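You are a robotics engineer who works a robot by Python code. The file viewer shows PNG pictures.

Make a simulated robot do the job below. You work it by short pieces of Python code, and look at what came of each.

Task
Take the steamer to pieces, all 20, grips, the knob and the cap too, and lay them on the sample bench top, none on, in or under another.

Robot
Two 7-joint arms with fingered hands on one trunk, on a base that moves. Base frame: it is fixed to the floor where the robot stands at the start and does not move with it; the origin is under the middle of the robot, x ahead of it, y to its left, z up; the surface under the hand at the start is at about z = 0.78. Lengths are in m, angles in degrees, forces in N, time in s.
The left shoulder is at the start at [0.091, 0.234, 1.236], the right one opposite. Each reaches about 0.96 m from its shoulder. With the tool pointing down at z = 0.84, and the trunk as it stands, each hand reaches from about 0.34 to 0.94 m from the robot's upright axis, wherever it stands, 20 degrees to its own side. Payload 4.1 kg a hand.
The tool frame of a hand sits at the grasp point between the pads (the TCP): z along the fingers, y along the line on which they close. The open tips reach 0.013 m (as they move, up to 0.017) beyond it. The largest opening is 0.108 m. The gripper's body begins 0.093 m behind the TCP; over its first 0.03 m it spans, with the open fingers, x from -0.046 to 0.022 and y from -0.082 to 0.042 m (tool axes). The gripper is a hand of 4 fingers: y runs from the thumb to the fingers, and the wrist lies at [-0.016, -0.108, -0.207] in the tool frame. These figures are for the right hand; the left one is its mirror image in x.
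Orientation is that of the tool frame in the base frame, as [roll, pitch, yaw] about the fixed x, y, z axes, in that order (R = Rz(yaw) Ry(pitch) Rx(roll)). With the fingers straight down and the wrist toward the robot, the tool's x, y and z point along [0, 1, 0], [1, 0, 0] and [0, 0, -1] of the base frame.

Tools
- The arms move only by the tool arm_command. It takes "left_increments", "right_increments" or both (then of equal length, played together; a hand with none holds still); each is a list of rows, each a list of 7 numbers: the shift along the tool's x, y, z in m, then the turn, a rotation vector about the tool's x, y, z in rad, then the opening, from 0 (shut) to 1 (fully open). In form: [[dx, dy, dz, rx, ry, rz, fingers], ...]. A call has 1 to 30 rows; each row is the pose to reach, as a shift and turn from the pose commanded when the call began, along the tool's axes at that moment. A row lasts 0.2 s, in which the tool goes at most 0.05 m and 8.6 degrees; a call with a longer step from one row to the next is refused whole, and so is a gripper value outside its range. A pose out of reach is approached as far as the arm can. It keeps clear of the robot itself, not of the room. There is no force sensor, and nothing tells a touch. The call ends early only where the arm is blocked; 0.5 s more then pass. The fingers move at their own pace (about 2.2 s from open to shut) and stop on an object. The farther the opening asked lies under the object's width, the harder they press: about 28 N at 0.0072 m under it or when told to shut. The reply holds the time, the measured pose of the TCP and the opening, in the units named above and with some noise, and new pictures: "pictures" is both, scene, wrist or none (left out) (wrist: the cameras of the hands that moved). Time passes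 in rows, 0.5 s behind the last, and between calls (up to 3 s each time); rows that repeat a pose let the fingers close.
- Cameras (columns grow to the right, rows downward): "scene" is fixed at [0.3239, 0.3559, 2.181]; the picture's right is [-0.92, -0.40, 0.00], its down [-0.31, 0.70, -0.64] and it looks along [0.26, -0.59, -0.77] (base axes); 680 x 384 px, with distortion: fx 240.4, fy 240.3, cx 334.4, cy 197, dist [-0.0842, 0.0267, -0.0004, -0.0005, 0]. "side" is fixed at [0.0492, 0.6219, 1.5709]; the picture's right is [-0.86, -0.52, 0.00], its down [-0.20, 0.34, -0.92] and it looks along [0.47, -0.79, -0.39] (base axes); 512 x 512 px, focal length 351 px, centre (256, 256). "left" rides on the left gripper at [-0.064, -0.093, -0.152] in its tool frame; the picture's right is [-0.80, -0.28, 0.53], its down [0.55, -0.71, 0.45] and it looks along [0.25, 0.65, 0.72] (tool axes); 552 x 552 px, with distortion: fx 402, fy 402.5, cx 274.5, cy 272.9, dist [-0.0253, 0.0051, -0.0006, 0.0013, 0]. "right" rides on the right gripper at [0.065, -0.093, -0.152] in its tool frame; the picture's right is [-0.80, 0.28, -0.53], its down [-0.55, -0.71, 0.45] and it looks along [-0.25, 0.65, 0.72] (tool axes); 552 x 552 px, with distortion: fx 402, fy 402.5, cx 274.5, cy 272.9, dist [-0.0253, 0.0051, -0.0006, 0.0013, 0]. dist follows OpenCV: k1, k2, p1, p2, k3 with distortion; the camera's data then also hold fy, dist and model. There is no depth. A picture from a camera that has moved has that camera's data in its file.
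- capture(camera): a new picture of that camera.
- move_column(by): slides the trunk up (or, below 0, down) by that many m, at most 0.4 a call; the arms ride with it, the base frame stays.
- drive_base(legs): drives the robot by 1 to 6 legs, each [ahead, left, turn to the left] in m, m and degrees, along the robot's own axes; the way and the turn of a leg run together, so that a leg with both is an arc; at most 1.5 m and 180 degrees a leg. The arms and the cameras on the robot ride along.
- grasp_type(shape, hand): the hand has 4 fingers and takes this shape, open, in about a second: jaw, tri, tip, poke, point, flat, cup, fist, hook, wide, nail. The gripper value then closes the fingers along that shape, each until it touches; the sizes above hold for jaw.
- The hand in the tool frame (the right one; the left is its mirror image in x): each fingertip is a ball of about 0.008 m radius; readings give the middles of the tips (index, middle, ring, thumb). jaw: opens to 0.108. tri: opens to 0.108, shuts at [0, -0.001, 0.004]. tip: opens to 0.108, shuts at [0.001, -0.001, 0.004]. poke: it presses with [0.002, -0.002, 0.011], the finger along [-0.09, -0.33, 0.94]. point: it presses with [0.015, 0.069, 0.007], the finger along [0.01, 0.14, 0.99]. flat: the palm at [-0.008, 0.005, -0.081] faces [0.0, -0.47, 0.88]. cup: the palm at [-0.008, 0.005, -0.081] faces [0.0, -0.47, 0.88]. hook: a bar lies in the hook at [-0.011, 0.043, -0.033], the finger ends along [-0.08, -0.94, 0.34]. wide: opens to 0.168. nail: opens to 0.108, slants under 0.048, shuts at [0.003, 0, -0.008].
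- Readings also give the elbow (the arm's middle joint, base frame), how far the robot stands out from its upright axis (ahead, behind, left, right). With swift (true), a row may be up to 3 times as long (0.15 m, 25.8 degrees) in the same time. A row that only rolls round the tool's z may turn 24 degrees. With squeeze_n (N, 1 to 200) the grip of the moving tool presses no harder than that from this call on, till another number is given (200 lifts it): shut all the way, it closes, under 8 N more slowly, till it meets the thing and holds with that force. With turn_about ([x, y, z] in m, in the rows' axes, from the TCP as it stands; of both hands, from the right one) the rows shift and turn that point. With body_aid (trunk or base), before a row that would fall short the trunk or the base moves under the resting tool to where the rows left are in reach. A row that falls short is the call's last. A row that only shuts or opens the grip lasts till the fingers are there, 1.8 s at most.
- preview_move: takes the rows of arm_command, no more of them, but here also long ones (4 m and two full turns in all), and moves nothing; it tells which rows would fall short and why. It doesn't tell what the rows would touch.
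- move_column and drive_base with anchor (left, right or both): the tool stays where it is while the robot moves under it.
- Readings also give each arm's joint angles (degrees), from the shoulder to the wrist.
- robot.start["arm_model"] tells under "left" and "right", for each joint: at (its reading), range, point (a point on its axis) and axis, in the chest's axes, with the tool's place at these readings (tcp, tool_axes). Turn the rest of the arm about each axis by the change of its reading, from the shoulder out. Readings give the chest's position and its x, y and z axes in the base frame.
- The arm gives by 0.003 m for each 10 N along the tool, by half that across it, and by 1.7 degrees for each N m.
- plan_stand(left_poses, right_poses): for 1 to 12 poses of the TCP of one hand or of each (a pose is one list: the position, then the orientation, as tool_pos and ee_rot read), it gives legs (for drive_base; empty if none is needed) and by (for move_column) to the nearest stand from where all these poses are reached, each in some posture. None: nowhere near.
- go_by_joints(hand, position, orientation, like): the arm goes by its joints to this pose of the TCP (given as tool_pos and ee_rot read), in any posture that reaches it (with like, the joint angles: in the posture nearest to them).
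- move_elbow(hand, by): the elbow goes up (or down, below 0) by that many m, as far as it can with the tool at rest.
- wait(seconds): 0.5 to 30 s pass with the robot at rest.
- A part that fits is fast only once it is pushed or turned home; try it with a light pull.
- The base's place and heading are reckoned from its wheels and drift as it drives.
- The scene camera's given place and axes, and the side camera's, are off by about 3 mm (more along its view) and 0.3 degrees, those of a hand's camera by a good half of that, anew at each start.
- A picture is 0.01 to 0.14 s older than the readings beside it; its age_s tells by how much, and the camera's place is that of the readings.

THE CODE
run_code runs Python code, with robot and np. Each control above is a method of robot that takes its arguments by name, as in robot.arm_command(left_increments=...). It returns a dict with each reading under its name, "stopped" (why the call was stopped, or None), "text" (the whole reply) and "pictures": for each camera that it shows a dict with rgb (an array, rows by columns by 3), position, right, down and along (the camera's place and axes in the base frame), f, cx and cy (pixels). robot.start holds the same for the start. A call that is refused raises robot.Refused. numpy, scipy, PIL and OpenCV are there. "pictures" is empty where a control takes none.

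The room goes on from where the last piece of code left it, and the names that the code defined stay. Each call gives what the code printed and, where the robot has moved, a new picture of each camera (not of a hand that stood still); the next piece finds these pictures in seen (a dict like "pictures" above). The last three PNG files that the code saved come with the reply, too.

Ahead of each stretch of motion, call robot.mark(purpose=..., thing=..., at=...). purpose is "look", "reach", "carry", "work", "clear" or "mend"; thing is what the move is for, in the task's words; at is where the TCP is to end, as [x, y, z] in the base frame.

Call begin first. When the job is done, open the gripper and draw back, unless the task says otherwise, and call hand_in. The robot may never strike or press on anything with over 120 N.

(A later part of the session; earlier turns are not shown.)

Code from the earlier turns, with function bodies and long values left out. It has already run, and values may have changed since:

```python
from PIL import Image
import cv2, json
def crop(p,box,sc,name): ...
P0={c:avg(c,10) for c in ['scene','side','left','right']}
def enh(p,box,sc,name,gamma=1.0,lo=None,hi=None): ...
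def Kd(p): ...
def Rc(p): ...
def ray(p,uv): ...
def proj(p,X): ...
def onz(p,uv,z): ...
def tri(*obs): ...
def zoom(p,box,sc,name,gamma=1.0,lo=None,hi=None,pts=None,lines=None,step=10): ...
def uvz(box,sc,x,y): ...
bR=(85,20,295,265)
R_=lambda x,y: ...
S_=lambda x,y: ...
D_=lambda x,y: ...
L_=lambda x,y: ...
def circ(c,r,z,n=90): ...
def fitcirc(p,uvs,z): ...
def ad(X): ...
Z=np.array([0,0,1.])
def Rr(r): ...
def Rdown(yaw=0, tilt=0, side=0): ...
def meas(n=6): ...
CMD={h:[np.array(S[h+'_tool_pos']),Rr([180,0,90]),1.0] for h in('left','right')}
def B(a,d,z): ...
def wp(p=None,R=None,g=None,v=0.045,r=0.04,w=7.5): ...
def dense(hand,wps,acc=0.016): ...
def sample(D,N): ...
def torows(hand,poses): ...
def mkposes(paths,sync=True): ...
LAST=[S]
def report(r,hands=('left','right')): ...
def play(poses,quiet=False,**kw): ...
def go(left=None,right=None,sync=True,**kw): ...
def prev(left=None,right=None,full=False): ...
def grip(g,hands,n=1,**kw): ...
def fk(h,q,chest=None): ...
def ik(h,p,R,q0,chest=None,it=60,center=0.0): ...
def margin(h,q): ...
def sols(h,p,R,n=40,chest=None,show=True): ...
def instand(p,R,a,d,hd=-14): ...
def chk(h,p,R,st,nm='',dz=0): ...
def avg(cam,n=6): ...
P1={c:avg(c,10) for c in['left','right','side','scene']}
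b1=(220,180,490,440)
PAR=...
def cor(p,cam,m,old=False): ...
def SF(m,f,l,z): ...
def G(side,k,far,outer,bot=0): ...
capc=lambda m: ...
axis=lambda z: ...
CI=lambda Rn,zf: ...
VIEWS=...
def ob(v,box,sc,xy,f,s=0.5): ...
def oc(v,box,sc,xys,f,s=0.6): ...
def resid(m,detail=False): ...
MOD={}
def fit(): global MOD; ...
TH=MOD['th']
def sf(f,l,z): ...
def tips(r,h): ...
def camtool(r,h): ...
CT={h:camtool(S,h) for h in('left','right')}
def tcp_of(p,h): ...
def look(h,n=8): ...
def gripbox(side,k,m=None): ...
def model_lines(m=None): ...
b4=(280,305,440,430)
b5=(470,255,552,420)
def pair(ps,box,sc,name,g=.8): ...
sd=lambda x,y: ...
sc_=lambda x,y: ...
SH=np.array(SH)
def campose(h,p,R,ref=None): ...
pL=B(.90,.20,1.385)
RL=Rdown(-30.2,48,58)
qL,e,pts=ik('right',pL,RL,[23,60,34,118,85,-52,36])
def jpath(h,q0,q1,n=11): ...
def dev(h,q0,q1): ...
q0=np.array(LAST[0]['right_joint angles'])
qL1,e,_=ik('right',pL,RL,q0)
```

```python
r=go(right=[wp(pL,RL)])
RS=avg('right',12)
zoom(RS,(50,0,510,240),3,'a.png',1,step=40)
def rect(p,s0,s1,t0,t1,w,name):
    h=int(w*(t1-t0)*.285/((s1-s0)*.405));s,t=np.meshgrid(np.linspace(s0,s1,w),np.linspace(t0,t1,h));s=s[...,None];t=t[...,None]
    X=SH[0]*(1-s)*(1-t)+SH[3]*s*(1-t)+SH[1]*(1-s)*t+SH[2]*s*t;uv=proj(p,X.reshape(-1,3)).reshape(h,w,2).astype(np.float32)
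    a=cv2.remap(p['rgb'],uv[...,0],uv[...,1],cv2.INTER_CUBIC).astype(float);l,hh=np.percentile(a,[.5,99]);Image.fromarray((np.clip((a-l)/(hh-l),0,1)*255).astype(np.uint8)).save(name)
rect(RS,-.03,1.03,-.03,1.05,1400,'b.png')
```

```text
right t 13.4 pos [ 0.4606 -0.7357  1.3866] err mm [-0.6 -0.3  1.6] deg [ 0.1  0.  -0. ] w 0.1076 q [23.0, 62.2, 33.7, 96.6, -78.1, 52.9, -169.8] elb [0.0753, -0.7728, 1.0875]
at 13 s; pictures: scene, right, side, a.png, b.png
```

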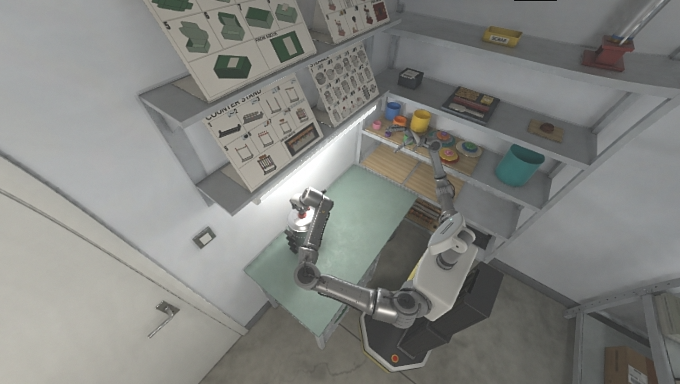

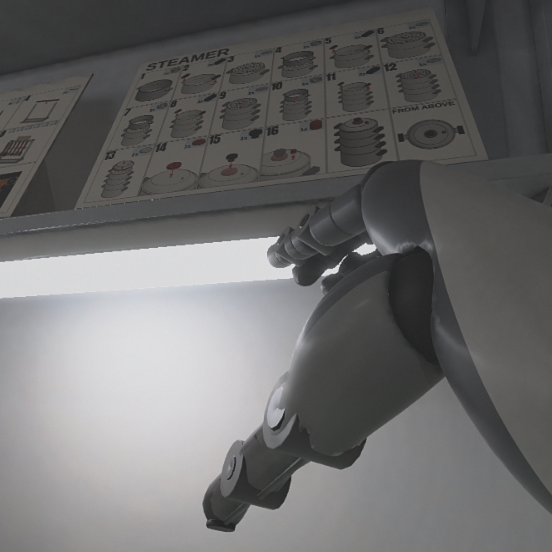

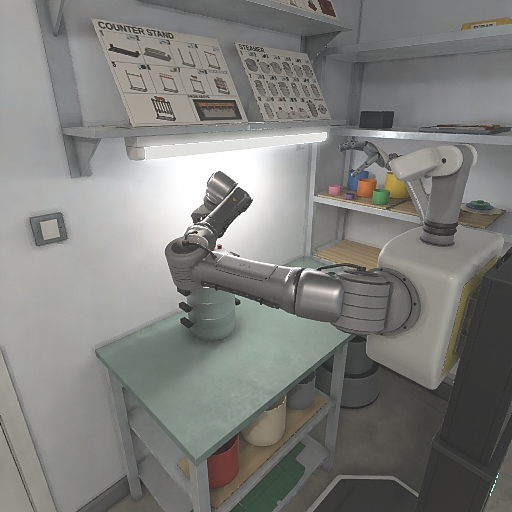

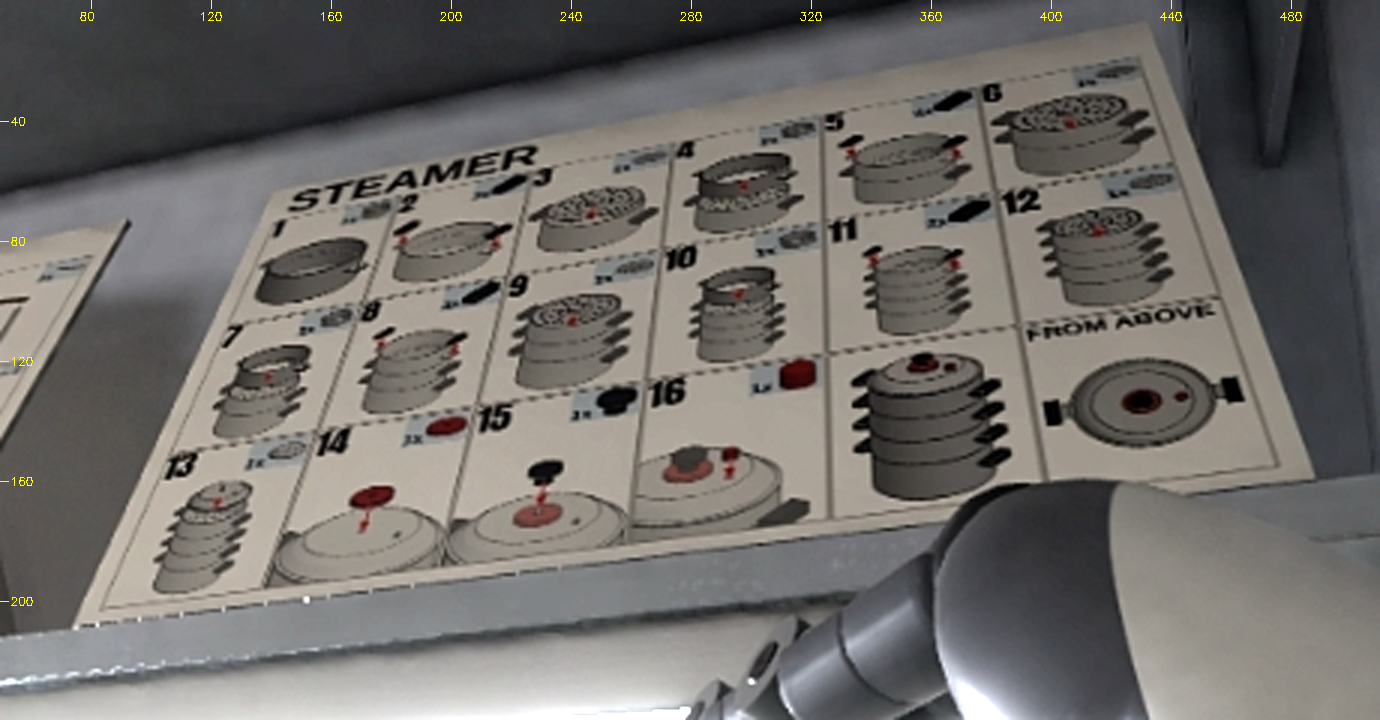

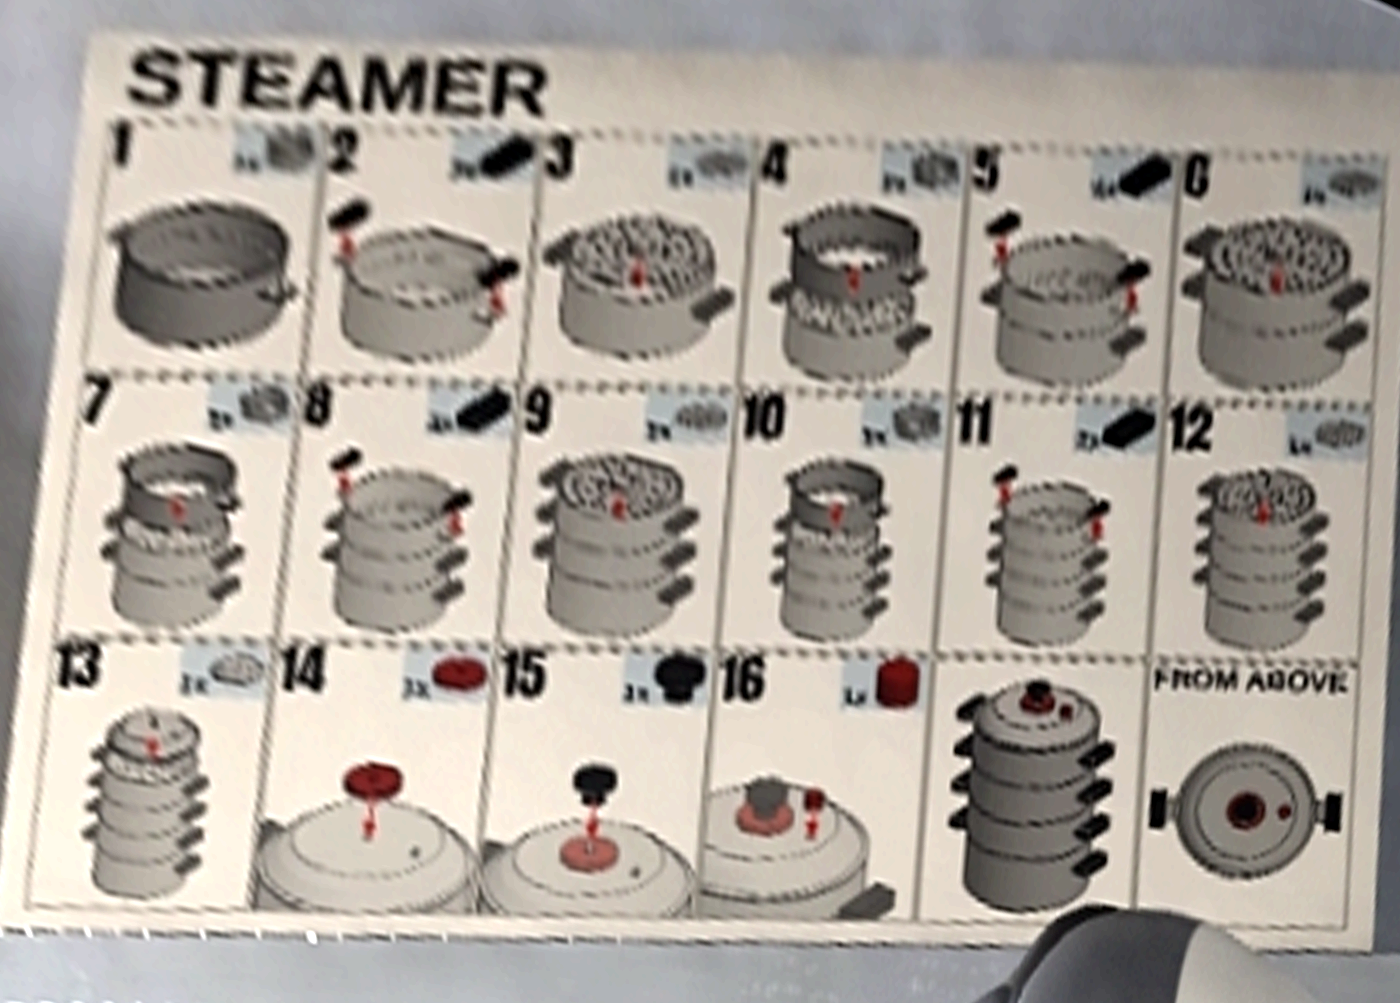

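```python
RS=avg('right',30)
zoom(RS,(325,15,435,65),12,'a.png',1,step=200)
zoom(RS,(95,115,330,205),6,'b.png',1,step=400)
zoom(RS,(125,35,330,115),7,'c.png',1,step=400)
```

```text
at 13 s; pictures: a.png, b.png, c.png
```

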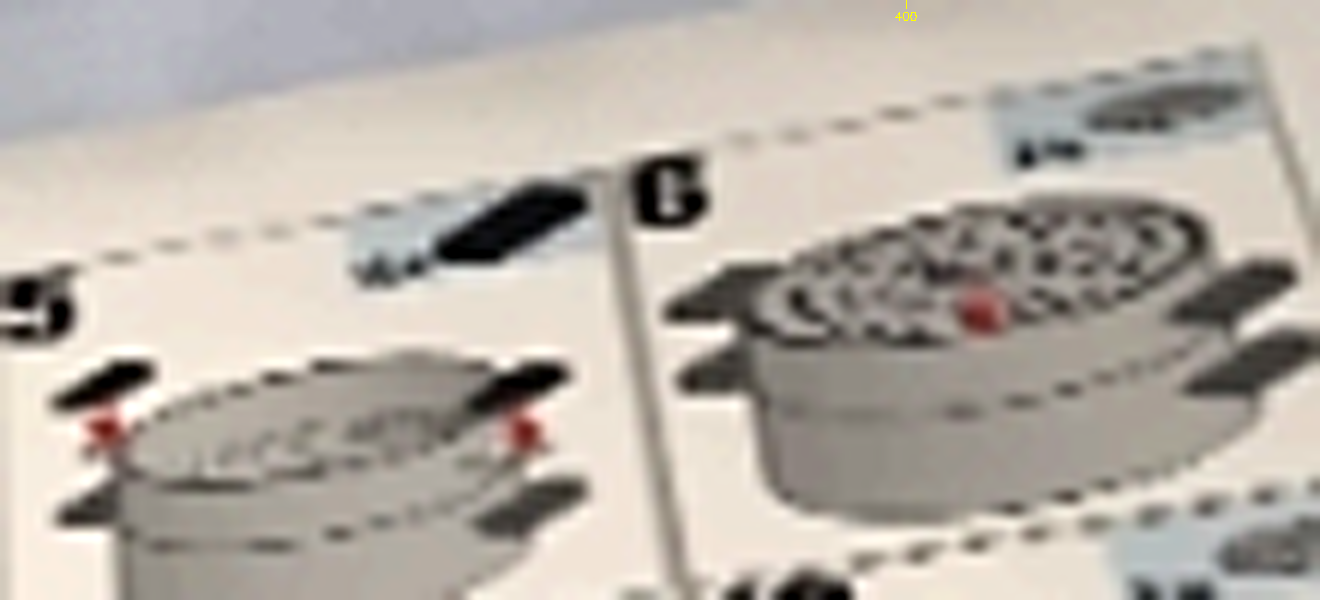

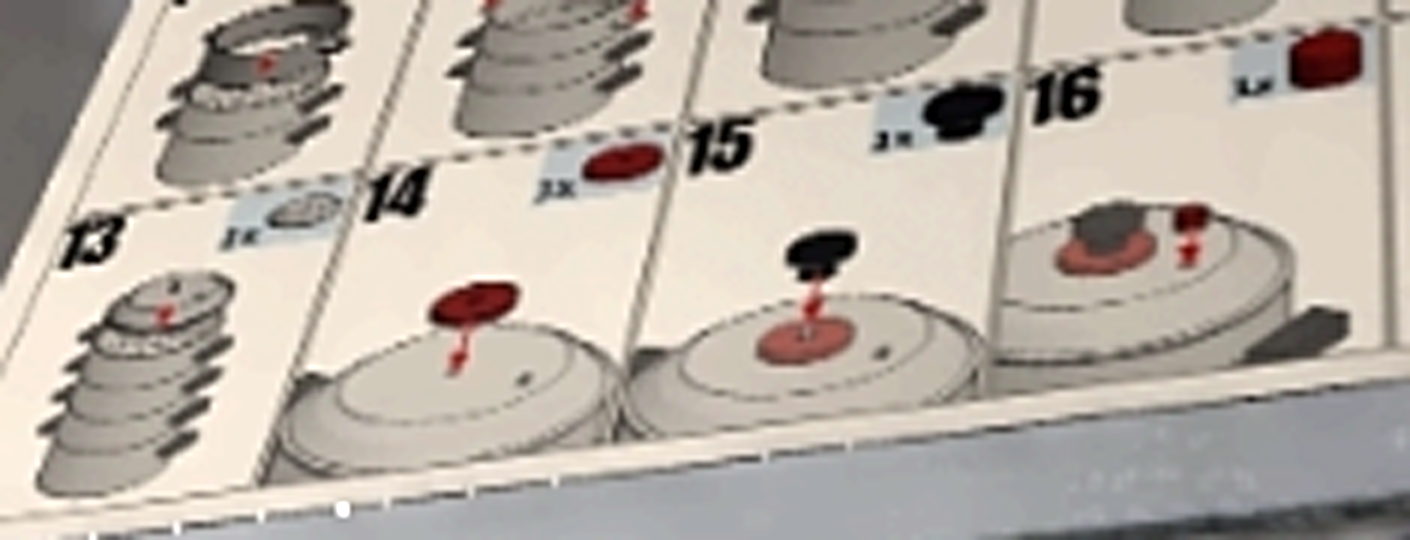

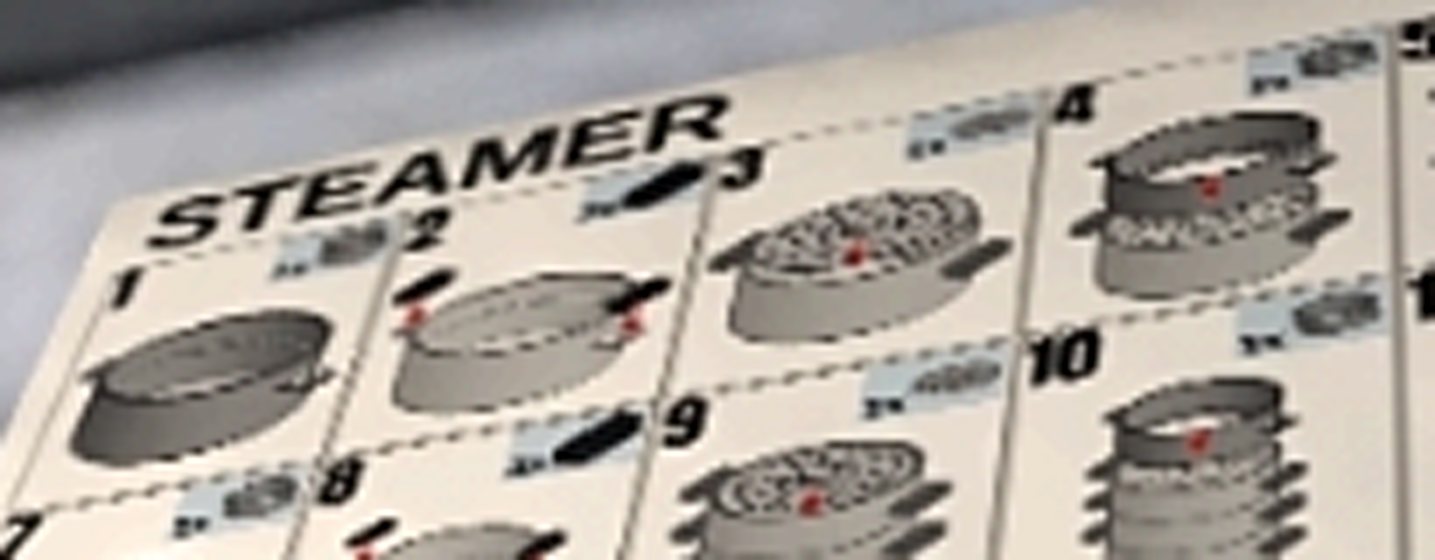

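```python
robot.mark(purpose='mend',thing='knob',at=sf(0,-.002,1.123).tolist())
r=grip(.5,'left')
r=go(left=[wp(sf(.0005,-.003,1.1225),v=.012)])
r=grip(0,'left',squeeze_n=30);print(tips(r,'left'))
Lg=look('left',4)
robot.mark(purpose='work',thing='knob',at=sf(0,-.002,1.129).tolist())
r=go(left=[wp(CMD['left'][0]+Z*.006,v=.002)]);print(tips(r,'left'))
Lh=look('left',4)
zoom(cor(Lg,'left',MOD),(220,230,552,552),3,'a.png',0.8,step=20,lines=model_lines());zoom(cor(Lh,'left',MOD),(220,230,552,552),3,'b.png',0.8,step=20,lines=model_lines())
```

```text
left t 14.5 pos [ 0.7903 -0.28    1.1435] err mm [-1.7  0.1  0.5] deg [ 0.2  0.1 -0.2] w 0.0529 q [82.0, 39.7, -57.4, 91.3, 56.0, -87.8, 63.4] elb [0.5608, 0.0644, 1.2393]
left t 15.6 pos [ 0.7898 -0.281   1.1228] err mm [-1.7  1.   0.3] deg [ 0.3  0.1 -0.2] w 0.0533 q [80.1, 39.5, -58.6, 92.3, 54.2, -86.3, 64.6] elb [0.5587, 0.068, 1.2312]
left t 18.0 pos [ 0.7901 -0.2806  1.1227] err mm [-1.4  1.4  0.2] deg [ 0.2  0.1 -0.2] w 0.0196 q [80.1, 39.5, -58.6, 92.3, 54.3, -86.4, 64.6] elb [0.5587, 0.068, 1.2312]
left tips tool [[-0.0082, 0.0126, 0.0025], [0.0088, 0.0141, 0.0031], [0.0268, -0.006, -0.0682], [0.0011, -0.02, 0.0021]]
[[ 0.8    -0.2919  1.1201]
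 [ 0.806  -0.2759  1.1196]
 [ 0.7917 -0.2535  1.191 ]
 [ 0.7711 -0.2742  1.1207]]
left tcp [ 0.7896 -0.282   1.1226] err mm [-1.8 -0.   0.1] deg [ 0.29  0.12 -0.11]
left t 20.1 pos [ 0.7897 -0.2806  1.1286] err mm [-1.8  1.4  0.1] deg [ 0.2  0.1 -0.2] w 0.0165 q [80.5, 39.6, -58.2, 92.4, 54.6, -86.8, 64.4] elb [0.5592, 0.0707, 1.2317]
left tips tool [[-0.0116, 0.0113, 0.0025], [0.007, 0.014, 0.0043], [0.0272, -0.0049, -0.0707], [0.0011, -0.02, 0.0021]]
[[ 0.7975 -0.2948  1.126 ]
 [ 0.8051 -0.2776  1.1243]
 [ 0.7925 -0.2534  1.1994]
 [ 0.7707 -0.2742  1.1266]]
left tcp [ 0.7906 -0.2798  1.1294] err mm [-0.8  2.2  0.9] deg [ 0.3   0.13 -0.15]
at 20 s; pictures: scene, left, side, a.png, b.png
```

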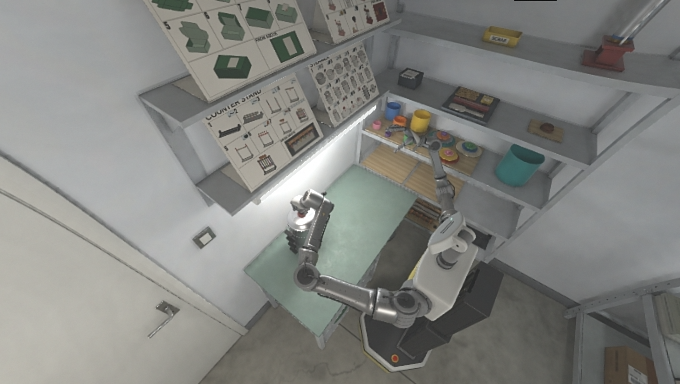

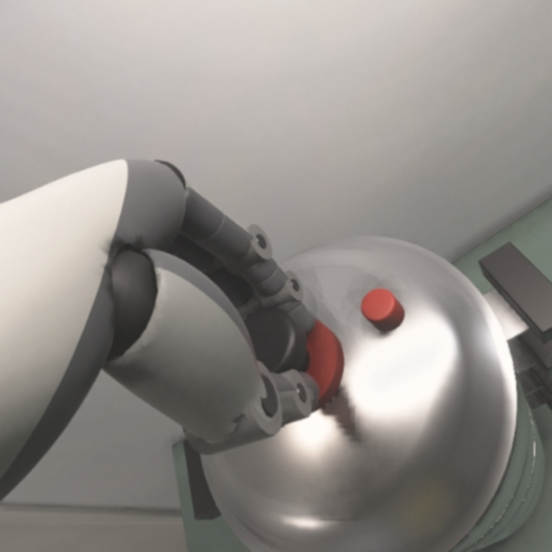

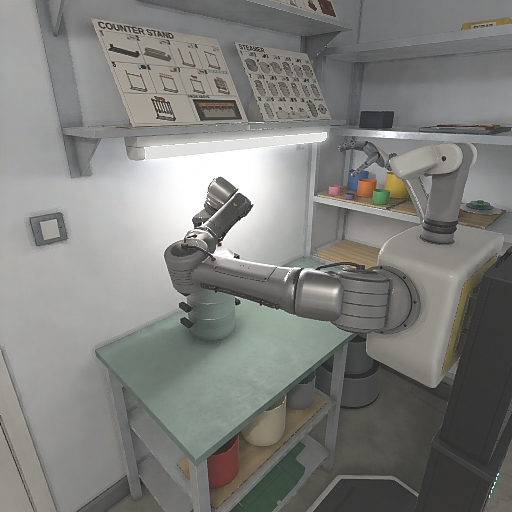

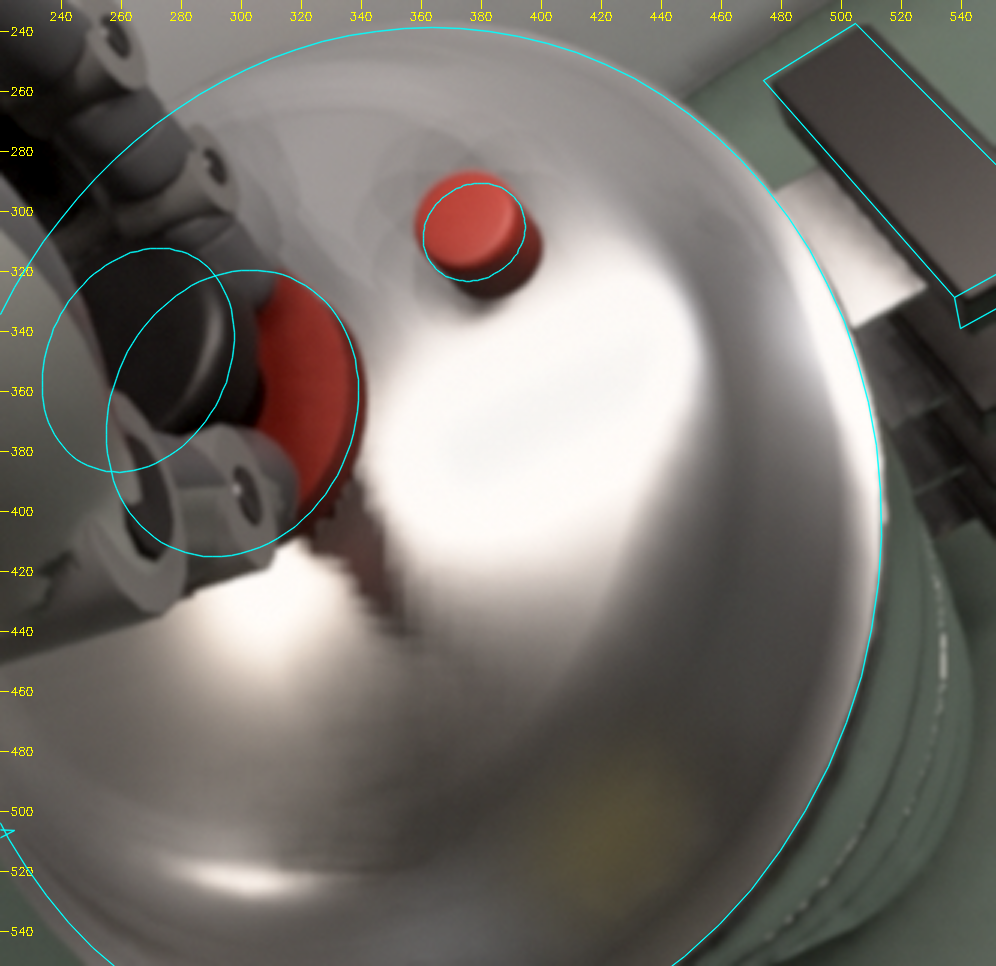

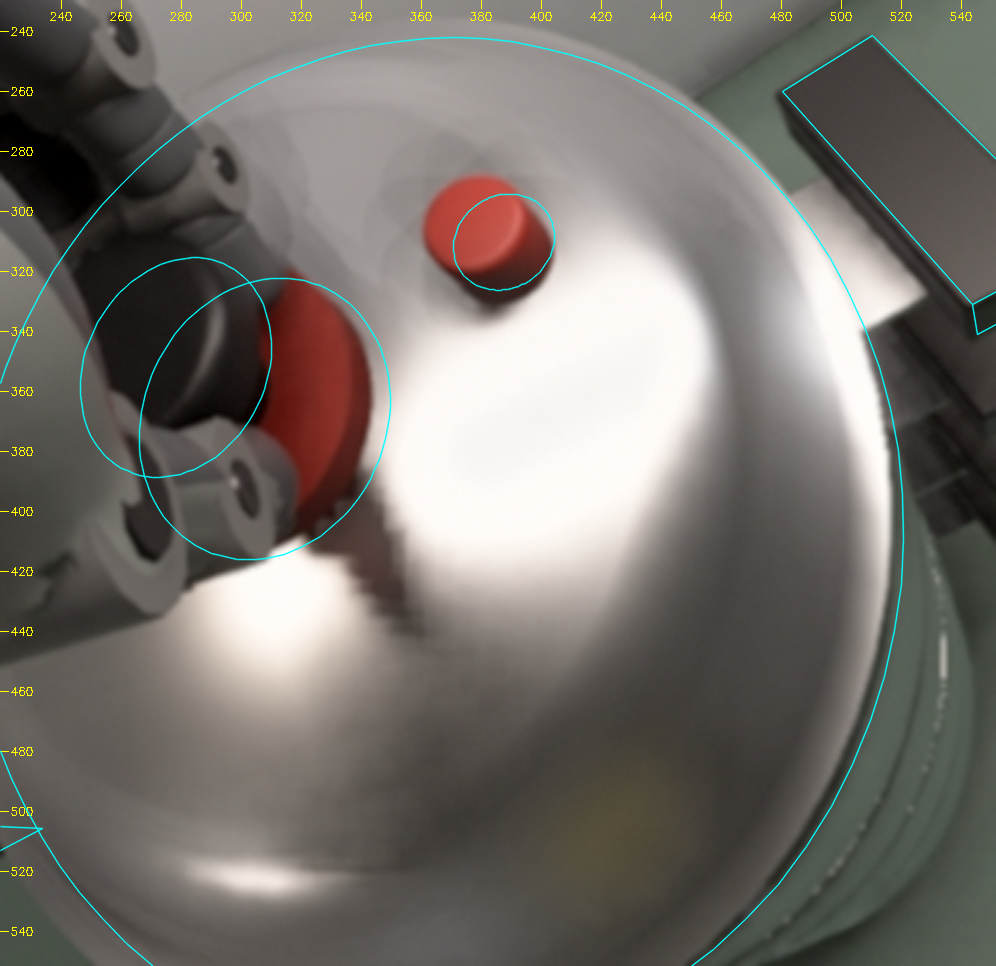

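```python
zoom(P0['right'],(0,20,130,130),8,'a.png',0.8)
zoom(P0['left'],(320,130,520,400),4,'b.png',0.8,step=20)
zoom(P1['right'],(0,0,330,552),2,'c.png',0.8,step=20)
q1=np.array(LAST[0]['right_joint angles'])
for nm,p,R in[('a',B(.85,.12,1.0),Rdown(35,30)),('b',B(.88,.15,1.0),Rdown(20,30)),('c',B(.88,.15,1.05),Rdown(0,20)),('d',B(.85,.15,.95),Rdown(35,30))]:
    for q,pts in sols('right',p,R,n=30,show=False):
        if margin('right',q)>12 and q[5]<0 and abs(q[4])<130: print(nm,np.round(q),dev('right',q1,q),np.round(ad(pts[3]),2))
```

```text
a [ -8.  52.  25. 125. 101. -64. -34.] (np.float64(0.233), np.float64(0.0), array([1.12, 0.24, 1.52])) [ 1.   -0.32  1.  ]
a [-16.  71.  18. 124. 115. -43. -41.] (np.float64(0.189), np.float64(0.0), array([1.07, 0.25, 1.52])) [ 1.05 -0.34  1.11]
b [ -8.  49.  24. 127.  84. -59. -20.] (np.float64(0.215), np.float64(0.0), array([1.11, 0.23, 1.51])) [ 0.99 -0.32  0.98]
b [-25.  91.  10. 125. 113. -11. -31.] (np.float64(0.14), np.float64(0.0), array([0.98, 0.26, 1.5 ])) [ 1.07 -0.32  1.24]
b [ -48.  123.   11.  104. -124.  -32. -138.] (np.float64(0.109), np.float64(0.0), array([0.97, 0.26, 1.39])) [ 1.03 -0.21  1.38]
c [ 56. 114. -89. 127. -20.  -9. 116.] (np.float64(0.2), np.float64(0.0), array([0.9 , 0.27, 1.42])) [ 1.05 -0.29  1.35]
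c [ 112.   16.  125.  120.  -55. -101. -128.] (np.float64(0.616), np.float64(-0.035), array([1.26, 0.19, 1.65])) [0.67 0.09 1.38]
d [ -5.  49.  19. 119.  98. -63. -40.] (np.float64(0.251), np.float64(0.0), array([1.13, 0.26, 1.5 ])) [ 0.99 -0.3   0.98]
d [ -9.  67.   8. 118. 111. -43. -46.] (np.float64(0.208), np.float64(0.0), array([1.08, 0.28, 1.5 ])) [ 1.05 -0.31  1.08]
at 20 s; pictures: a.png, b.png, c.png
```

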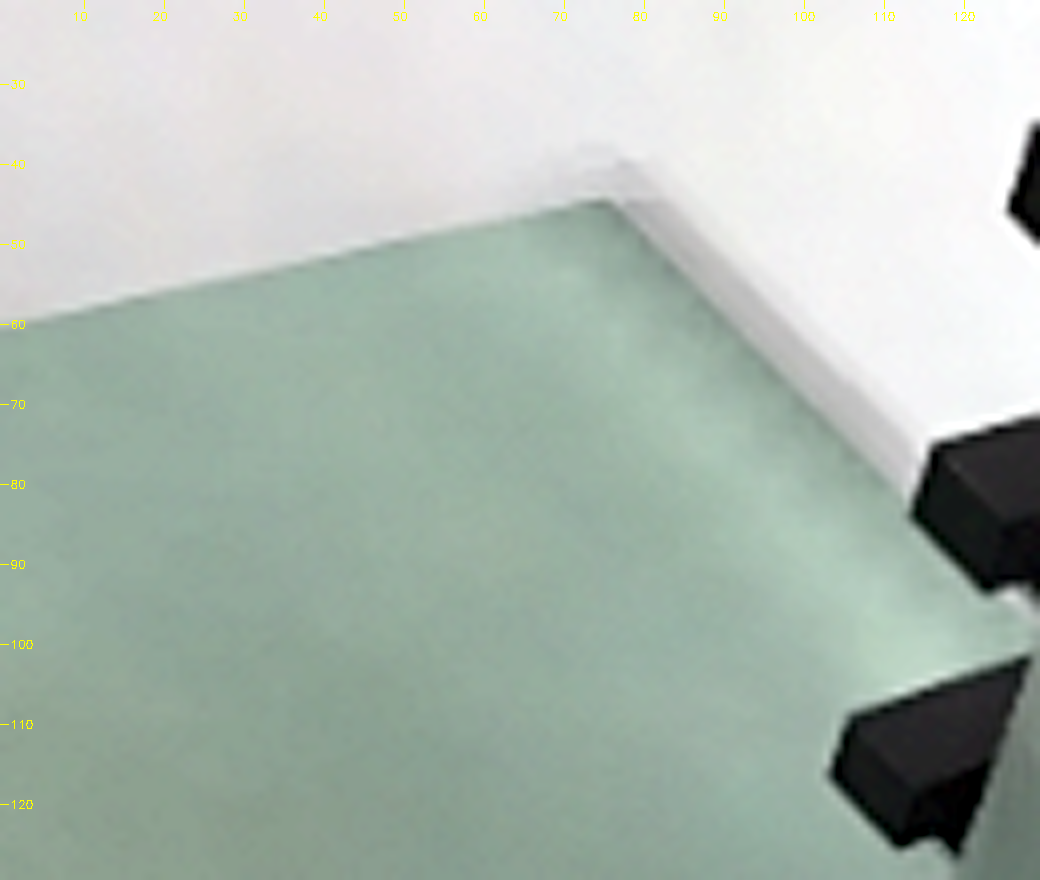

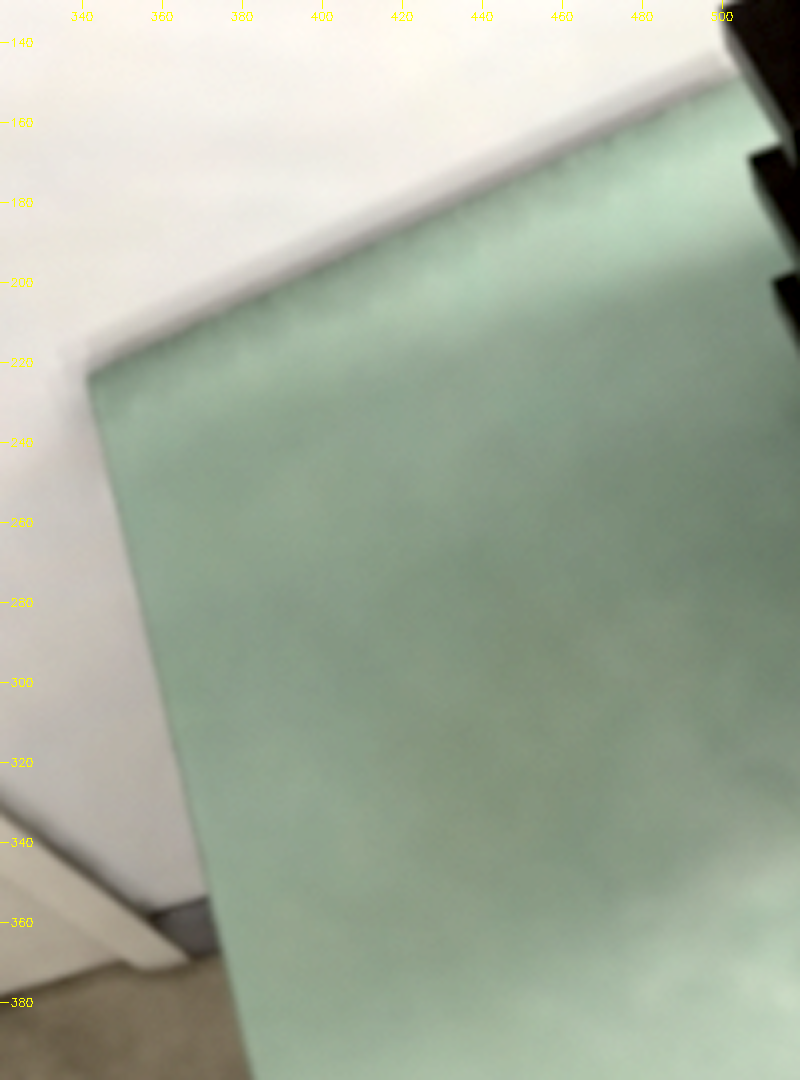

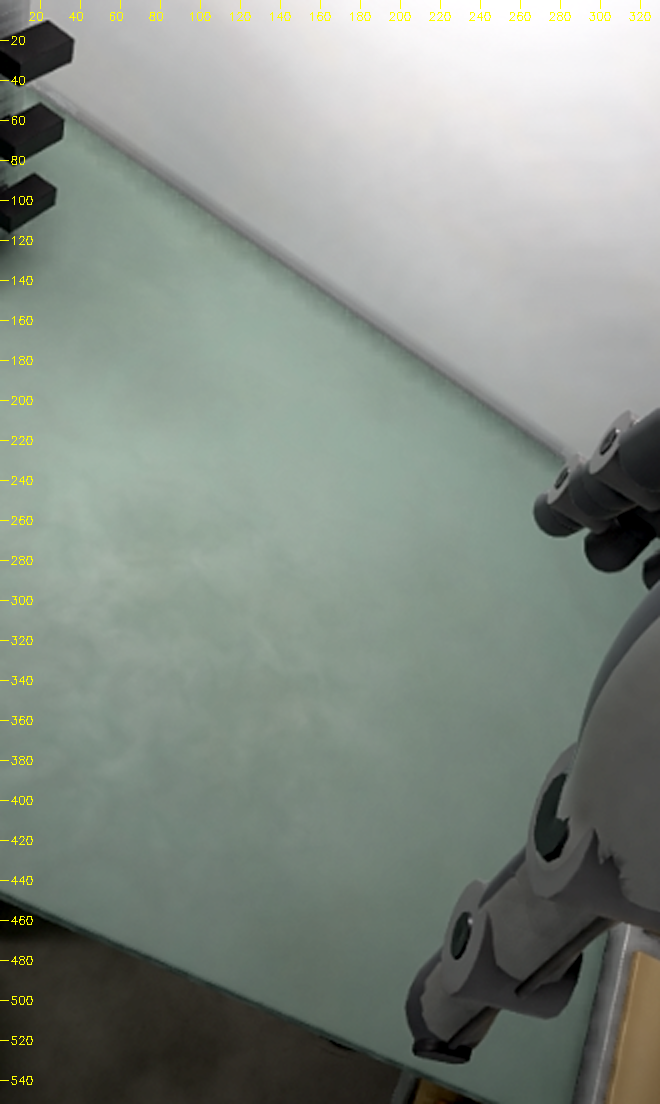

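```python
PAR.update(Cx=(1.06,.03),Cy=(.045,.03),bth=(-14,1.5),bw=(1.2,.03),bd=(.6,.02),Rb=(.087,.002))
def BC(m,a,d):
    t=np.radians(m['bth']);return np.array([m['Cx']+a*np.sin(t)-d*np.cos(t),m['Cy']-a*np.cos(t)-d*np.sin(t),m['zt']])
FL=lambda m:BC(m,0,0)
ob('R0',(0,20),8,(607,198),FL);ob('L0',(320,130),4,(87,376),FL)
VIEWS['D1']=(P1['side'],'side',True)
ob('D1',(0,0),1,(95.5,349),FL,1);ob('S',(0,0),1,(243.8,270.3),FL,.7)
ob('D1',(0,0),1,(196,459.5),lambda m:BC(m,0,m['bd']),1);ob('S',(0,0),1,(317.5,336.5),lambda m:BC(m,0,m['bd']),1)
ob('R0',(0,0),1,(461,442),lambda m:BC(m,m['bw'],0),1.5)
for xy,f in[((49,19),G(-1,1,1,0)),((74,37),G(-1,1,1,1)),((44,102),G(-1,2,1,0)),((64,119),G(-1,2,1,1)),((37,172),G(-1,3,1,0)),((56,188),G(-1,3,1,1)),((10,234),G(-1,3,0,1,1))]: ob('R1',(0,0),2,xy,f,.7)
for xy,f in[((97,178),G(-1,0,1,0)),((261,77),G(-1,0,1,1)),((428,559),G(-1,0,0,0))]: ob('L2',b5,6,xy,f)
oc('L2',b4,7,[(810,185),(845,110),(915,86),(985,125),(1005,200),(905,280),(835,250)],lambda m:(capc(m),m['capR']))
oc('L2',b4,7,[(440,237),(560,275),(660,400),(685,520),(640,680),(540,780),(430,808),(300,775),(200,685)],CI('cR','cz'))
oc('L2',b4,7,[(72,450),(105,320),(200,232),(290,212),(400,245),(462,370),(440,500),(360,605),(260,640),(130,590)],CI('kR','kz'),1.)
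oc('L1',b1,4,[(560,955),(650,982),(740,990),(830,965),(905,895),(950,800),(958,720)],CI('Rb','zt'),1.5)
oc('R0',bR,5,[(62,980),(110,1060),(190,1128),(290,1168),(380,1172),(460,1148)],CI('Rb','zt'),1.5)
fit()
```

```text
cx 0.7888±0.0017; cy -0.2785±0.0016; th -14.8490±0.1437; zt 0.7888±0.0030; Rl 0.0907±0.0003; zl 1.0756±0.0017; Rt 0.0877±0.0010; z1 0.8785±0.0027; gi 0.1039±0.0003; go 0.1223±0.0003; gl 0.0252±0.0001; gz 1.0613±0.0017; pit 0.0638±0.0002; gh 0.0154±0.0004; capr 0.0496±0.0002; capt -0.0002±0.0005; capz 1.1147±0.0017; capR 0.0078±0.0001; kz 1.1358±0.0016; kR 0.0169±0.0002; cR 0.0238±0.0001; cz 1.1083±0.0017; ox 0.0011±0.0011; oy -0.0043±0.0025; oth 0.0676±0.1699; leftpx 0.0005±0.0015; leftrx -0.0610±0.0739; leftpy 0.0021±0.0017; leftry 0.2307±0.0628; leftpz -0.0018±0.0016; leftrz 0.3131±0.0886; rightpx 0.0012±0.0016; rightrx -0.0533±0.1213; rightpy -0.0015±0.0016; rightry -0.3543±0.1073; rightpz 0.0019±0.0016; rightrz 0.2886±0.0997; scenepx 0.0011±0.0036; scenerx 0.2243±0.1696; scenepy 0.0023±0.0037; scenery -0.1654±0.1629; scenepz 0.0000±0.0037; scenerz 0.0035±0.2416; sidepx -0.0018±0.0035; siderx -0.0419±0.1721; sidepy -0.0003±0.0035; sidery -0.0212±0.1669; sidepz 0.0004±0.0036; siderz -0.1803±0.2347; Cx 1.0566±0.0030; Cy 0.0432±0.0021; bth -14.4104±0.2513; bw 1.2163±0.0067; bd 0.5939±0.0036; Rb 0.0886±0.0009
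R0 p [261. 173.] [0.8 2. ]
L0 p [533. 107.] [ 1.1 -2.2]
L0 p [519. 164.] [-0.2 -3.1]
L1 p [470. 312.] [0.3 2. ]
L1 p [460. 324.] [-2.1  1.4]
L1 c [292. 239.] [ 2.2 -1.2 -1.2 -0.3  0.1 -0.1 -1.  -0.9  0.5]
R1 p [24.  9.] [2.5 2.4]
R1 p [37. 18.] [3.  3.3]
R1 p [32. 59.] [2.7 1.3]
R1 p [28. 94.] [2.1 0.3]
L2 c [342. 338.] [ 1.  -0.8 -1.9 -0.4  1.5  2.3  0.5 -1.3  0.2]
L1 c [360. 418.] [3.2 0.6 0.8 1.3 0.2 0.  0.5]
rms 0.9439414556338879
at 20 s; pictures: none, as the robot has not moved
```

```python
MOD1=dict(MOD)
t=np.radians(MOD['bth']);W=np.array([np.cos(t),np.sin(t),0]);U=np.array([-np.sin(t),np.cos(t),0]);C0=BC(MOD,0,MOD['bd'])*[1,1,0];print(C0,ad(sf(0,0,1)),ad([*LAST[0]['robot x, y, heading'][:2],0]))
def hd(a): return np.array([np.cos(np.radians(a)),np.sin(np.radians(a)),0])
LID=B(.70,.125,0)
def chk(h,p,R,q0=None,nm=''):
    q,e,pts=ik(h,np.array(p),R,q0 if q0 is not None else LAST[0][h+'_joint angles'],it=100,center=.15);print(nm,h,'e',round(e,3),np.round(q),'m',round(margin(h,q)),'elb',np.round(ad(pts[3]),2),'wr',np.round(ad(pts[5]),2));return q
chk('left',LID+Z*.845,Rdown(-55));chk('left',B(.73,.26,.80),Rdown(-55))
pP=LID+hd(180)*.044+Z*.83
for yaw,tilt in[(25,30),(30,30),(35,35)]:
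    RP=Rdown(yaw,tilt);chk('right',pP,RP,[-8,52,25,125,101,-64,-34])
    for off in[(.08,.10),(.12,.14)]:
        p=pP-hd(yaw)*0.02-U*off[0]+Z*off[1]
        for q0 in([-16,71,18,124,115,-43,-41],[-20,80,10,124,115,-25,-41],[0,75,-10,124,100,-30,-30]):
            q,e,pts=ik('right',p,RP,q0);print('   ',off,round(e,3),np.round(q),dev('right',q1,q))
_=prev(left=[wp(CMD['left'][0]+Z*.035),wp(B(.50,.20,1.16),Rdown(-30)),wp(LID+Z*1.0,Rdown(-55)),wp(LID+Z*.84)])
```

```text
[0.4813 0.191  0.    ] [0.3782 0.4147 1.    ] [ 0.4572 -0.3493  0.    ]
 left e 0.0 [ 66.   7. -87. 100.  26. -72.  75.] m 30 elb [0.28 0.08 1.06] wr [0.62 0.05 1.05]
 left e 0.0 [ 67.  -2. -83.  67.  35. -52.  57.] m 21 elb [0.33 0.07 1.06] wr [0.65 0.19 1.01]
 right e 0.0 [-21.  33.  -5. 136.  56. -43. -26.] m 8 elb [ 0.9  -0.4   0.92] wr [ 0.85 -0.06  0.96]
    (0.08, 0.1) 0.0 [-33.  70.   6. 140.  76. -19. -17.] (np.float64(0.098), np.float64(0.0), array([0.94, 0.21, 1.43]))
    (0.08, 0.1) 0.0 [-32.  99.  -6. 140. 109.  12. -39.] (np.float64(0.141), np.float64(0.0), array([0.9 , 0.22, 1.44]))
    (0.08, 0.1) 0.0 [-34.  75.   3. 140.  71. -12. -12.] (np.float64(0.097), np.float64(0.0), array([0.91, 0.21, 1.42]))
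    (0.12, 0.14) 0.0 [-37.  70.  23. 137.  99. -27. -31.] (np.float64(0.133), np.float64(0.0), array([1.01, 0.21, 1.47]))
    (0.12, 0.14) 0.0 [-44.  81.  23. 137. 110. -15. -38.] (np.float64(0.135), np.float64(0.0), array([0.99, 0.21, 1.47]))
    (0.12, 0.14) 0.0 [-41.  77.  22. 137. 105. -19. -34.] (np.float64(0.132), np.float64(0.0), array([1.  , 0.21, 1.47]))
 right e 0.0 [-20.  35.  -3. 134.  65. -45. -33.] m 10 elb [ 0.91 -0.38  0.92] wr [ 0.86 -0.05  0.96]
    (0.08, 0.1) 0.0 [-31.  69.  10. 137.  95. -25. -34.] (np.float64(0.13), np.float64(0.0), array([0.98, 0.23, 1.46]))
    (0.08, 0.1) 0.0 [-33.  82.   6. 137. 107. -13. -41.] (np.float64(0.12), np.float64(0.0), array([0.95, 0.23, 1.46]))
    (0.08, 0.1) 0.0 [-32.  77.   7. 137. 101. -17. -37.] (np.float64(0.116), np.float64(0.0), array([0.95, 0.23, 1.46]))
    (0.12, 0.14) 0.0 [-33.  68.  24. 134. 109. -35. -40.] (np.float64(0.167), np.float64(0.0), array([1.05, 0.22, 1.49]))
    (0.12, 0.14) 0.0 [-37.  76.  24. 133. 117. -27. -46.] (np.float64(0.155), np.float64(0.0), array([1.04, 0.22, 1.49]))
    (0.12, 0.14) 0.0 [-37.  74.  24. 133. 115. -28. -45.] (np.float64(0.156), np.float64(0.0), array([1.04, 0.22, 1.49]))
 right e 0.0 [-19.  33.   2. 131.  81. -49. -47.] m 13 elb [ 0.9  -0.38  0.91] wr [ 0.88 -0.04  0.94]
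    (0.08, 0.1) 0.0 [-27.  60.  16. 132. 111. -38. -51.] (np.float64(0.188), np.float64(0.0), array([1.05, 0.24, 1.47]))
    (0.08, 0.1) 0.0 [-28.  67.  13. 131. 118. -31. -56.] (np.float64(0.178), np.float64(0.0), array([1.04, 0.24, 1.47]))
    (0.08, 0.1) 0.0 [-28.  67.  13. 131. 118. -31. -56.] (np.float64(0.177), np.float64(0.0), array([1.03, 0.24, 1.47]))
    (0.12, 0.14) 0.0 [-28.  61.  26. 129. 119. -45. -52.] (np.float64(0.216), np.float64(0.0), array([1.1 , 0.22, 1.49]))
    (0.12, 0.14) 0.0 [-31.  67.  24. 128. 125. -40. -57.] (np.float64(0.208), np.float64(0.0), array([1.09, 0.23, 1.49]))
    (0.12, 0.14) 0.0 [-31.  68.  24. 128. 126. -39. -57.] (np.float64(0.208), np.float64(0.0), array([1.09, 0.23, 1.49]))
19 rows: every row is in reach
left fingertips at the last pose, as now bent (base frame): [[0.424, -0.532, 0.837], [0.44, -0.524, 0.836], [0.446, -0.497, 0.911], [0.416, -0.499, 0.838]]
at 20 s; pictures: scene, side
```

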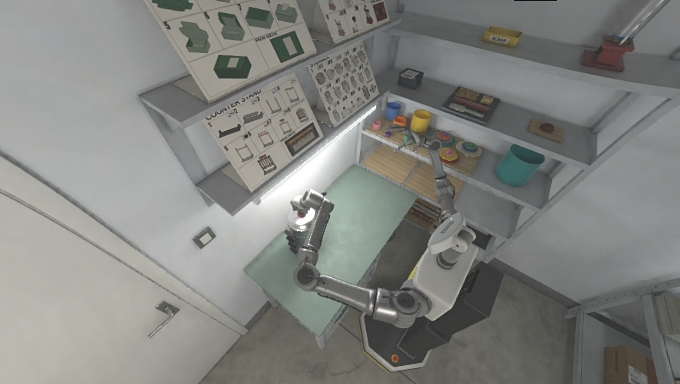

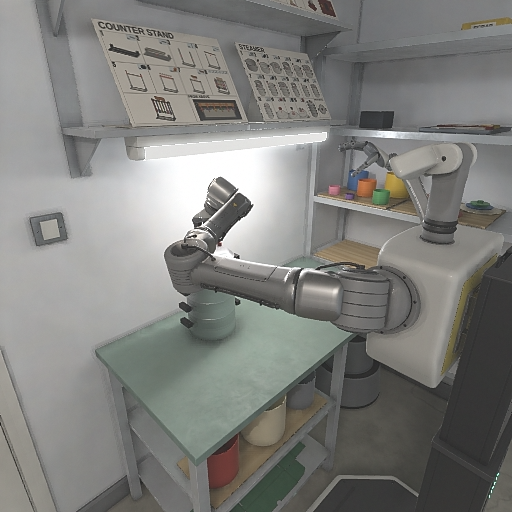

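```python
LID=B(.70,.15,0);RP=Rdown(32,30)
pP=LID+hd(180)*.044+Z*.83
pw=pP-hd(32)*.03-U*.09+Z*.10
qw,e,pts=ik('right',pw,RP,[-20,62,14,130,100,-38,-40]);print(np.round(qw),e,dev('right',q1,qw));jpath('right',q1,qw,7)
robot.mark(purpose='reach',thing='lid, to hold it down',at=pw.tolist())
r=robot.go_by_joints(hand='right',position=pw.tolist(),orientation=RP.as_euler('xyz',degrees=True).tolist(),like=qw.tolist());LAST[0]=r
CMD['right']=[pw,RP,1.0];report(r)
```

```text
[-24.  62.  14. 132. 100. -39. -39.] 6.520584483823431e-06 (np.float64(0.173), np.float64(0.0), array([1.04, 0.24, 1.47]))
0.0 tcp [0.9  0.21 1.39] fing [0.91 0.25 1.44] cam [0.95 0.02 1.41] wr [1.04 0.02 1.37] elb [ 1.03 -0.15  1.09]
0.2 tcp [0.88 0.14 1.45] fing [0.9  0.2  1.48] cam [ 1.   -0.01  1.43] wr [1.04 0.   1.34] elb [ 1.04 -0.19  1.07]
0.3 tcp [0.93 0.13 1.47] fing [0.94 0.2  1.47] cam [1.07 0.02 1.4 ] wr [1.04 0.   1.31] elb [ 1.04 -0.22  1.06]
0.5 tcp [1.02 0.18 1.42] fing [0.98 0.24 1.39] cam [1.11 0.07 1.29] wr [1.05 0.01 1.26] elb [ 1.04 -0.26  1.05]
0.7 tcp [1.04 0.24 1.26] fing [0.98 0.27 1.25] cam [1.08 0.09 1.14] wr [1.04 0.01 1.2 ] elb [ 1.04 -0.3   1.05]
0.8 tcp [0.96 0.21 1.06] fing [0.9  0.24 1.08] cam [0.98 0.03 1.04] wr [ 1.02 -0.    1.12] elb [ 1.04 -0.34  1.05]
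1.0 tcp [0.82 0.09 0.93] fing [0.78 0.13 0.97] cam [ 0.89 -0.07  1.02] wr [ 0.98 -0.04  1.06] elb [ 1.03 -0.38  1.06]
left t 24.2 pos [ 0.7902 -0.281   1.1287] err mm [-1.3  1.   0.2] deg [ 0.2  0.1 -0.2] w 0.0157 q [80.5, 39.4, -58.3, 91.9, 54.7, -86.7, 64.2] elb [0.5615, 0.066, 1.2332]
right t 24.2 pos [ 0.3599 -0.6258  0.93  ] err mm [-0.6  1.6  0. ] deg [ 0.2 -0.1  0.2] w 0.1076 q [-24.7, 60.8, 14.9, 132.3, 100.1, -39.2, -39.3] elb [-0.1465, -0.7098, 1.0554]
at 24 s; pictures: scene, right, side
```

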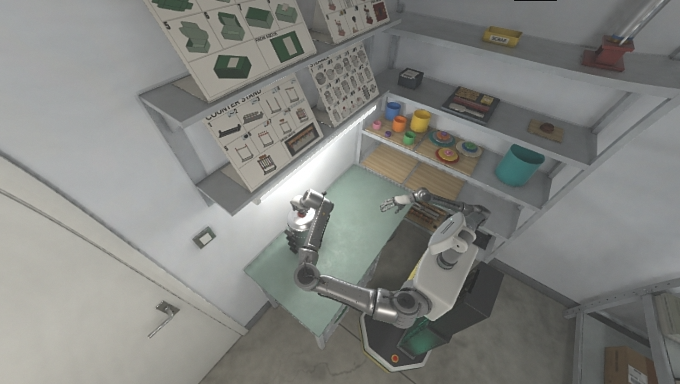

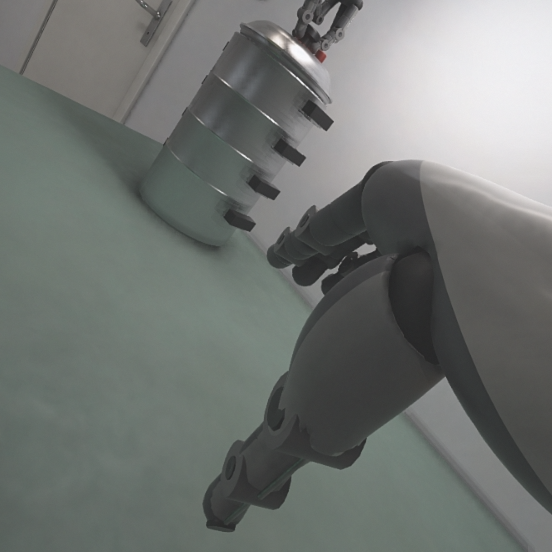

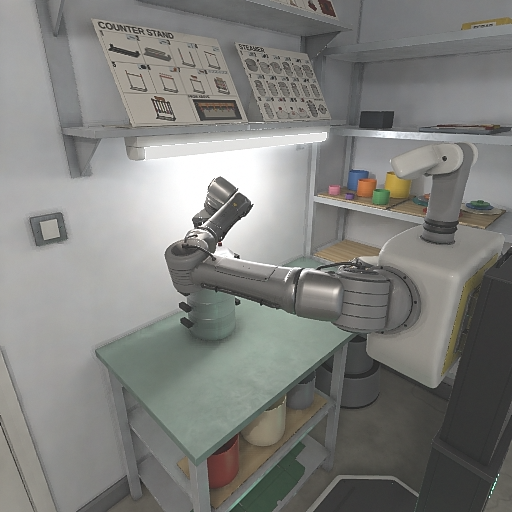

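```python
R2=look('right');VIEWS['R2']=(R2,'right',False)
b6=(125,0,345,260)
ls=[circ((MOD['cx'],MOD['cy']),MOD['Rt'],MOD['z1']+k*MOD['pit']) for k in range(4)]+[circ((MOD['cx'],MOD['cy']),MOD['Rb'],MOD['zt'])]+sum([gripbox(-1,k) for k in range(4)],[])
zoom(cor(R2,'right',MOD),b6,4.5,'a.png',0.6,step=20,lines=ls)
zoom(R2,b6,4.5,'b.png',0.6,step=20)
b7=(255,60,345,180);zoom(R2,b7,9,'c.png',0.5)
```

```text
right tcp [ 0.3611 -0.626   0.9301] err mm [0.6 1.4 0.1] deg [ 0.25 -0.16  0.17]
at 24 s; pictures: a.png, b.png, c.png
```

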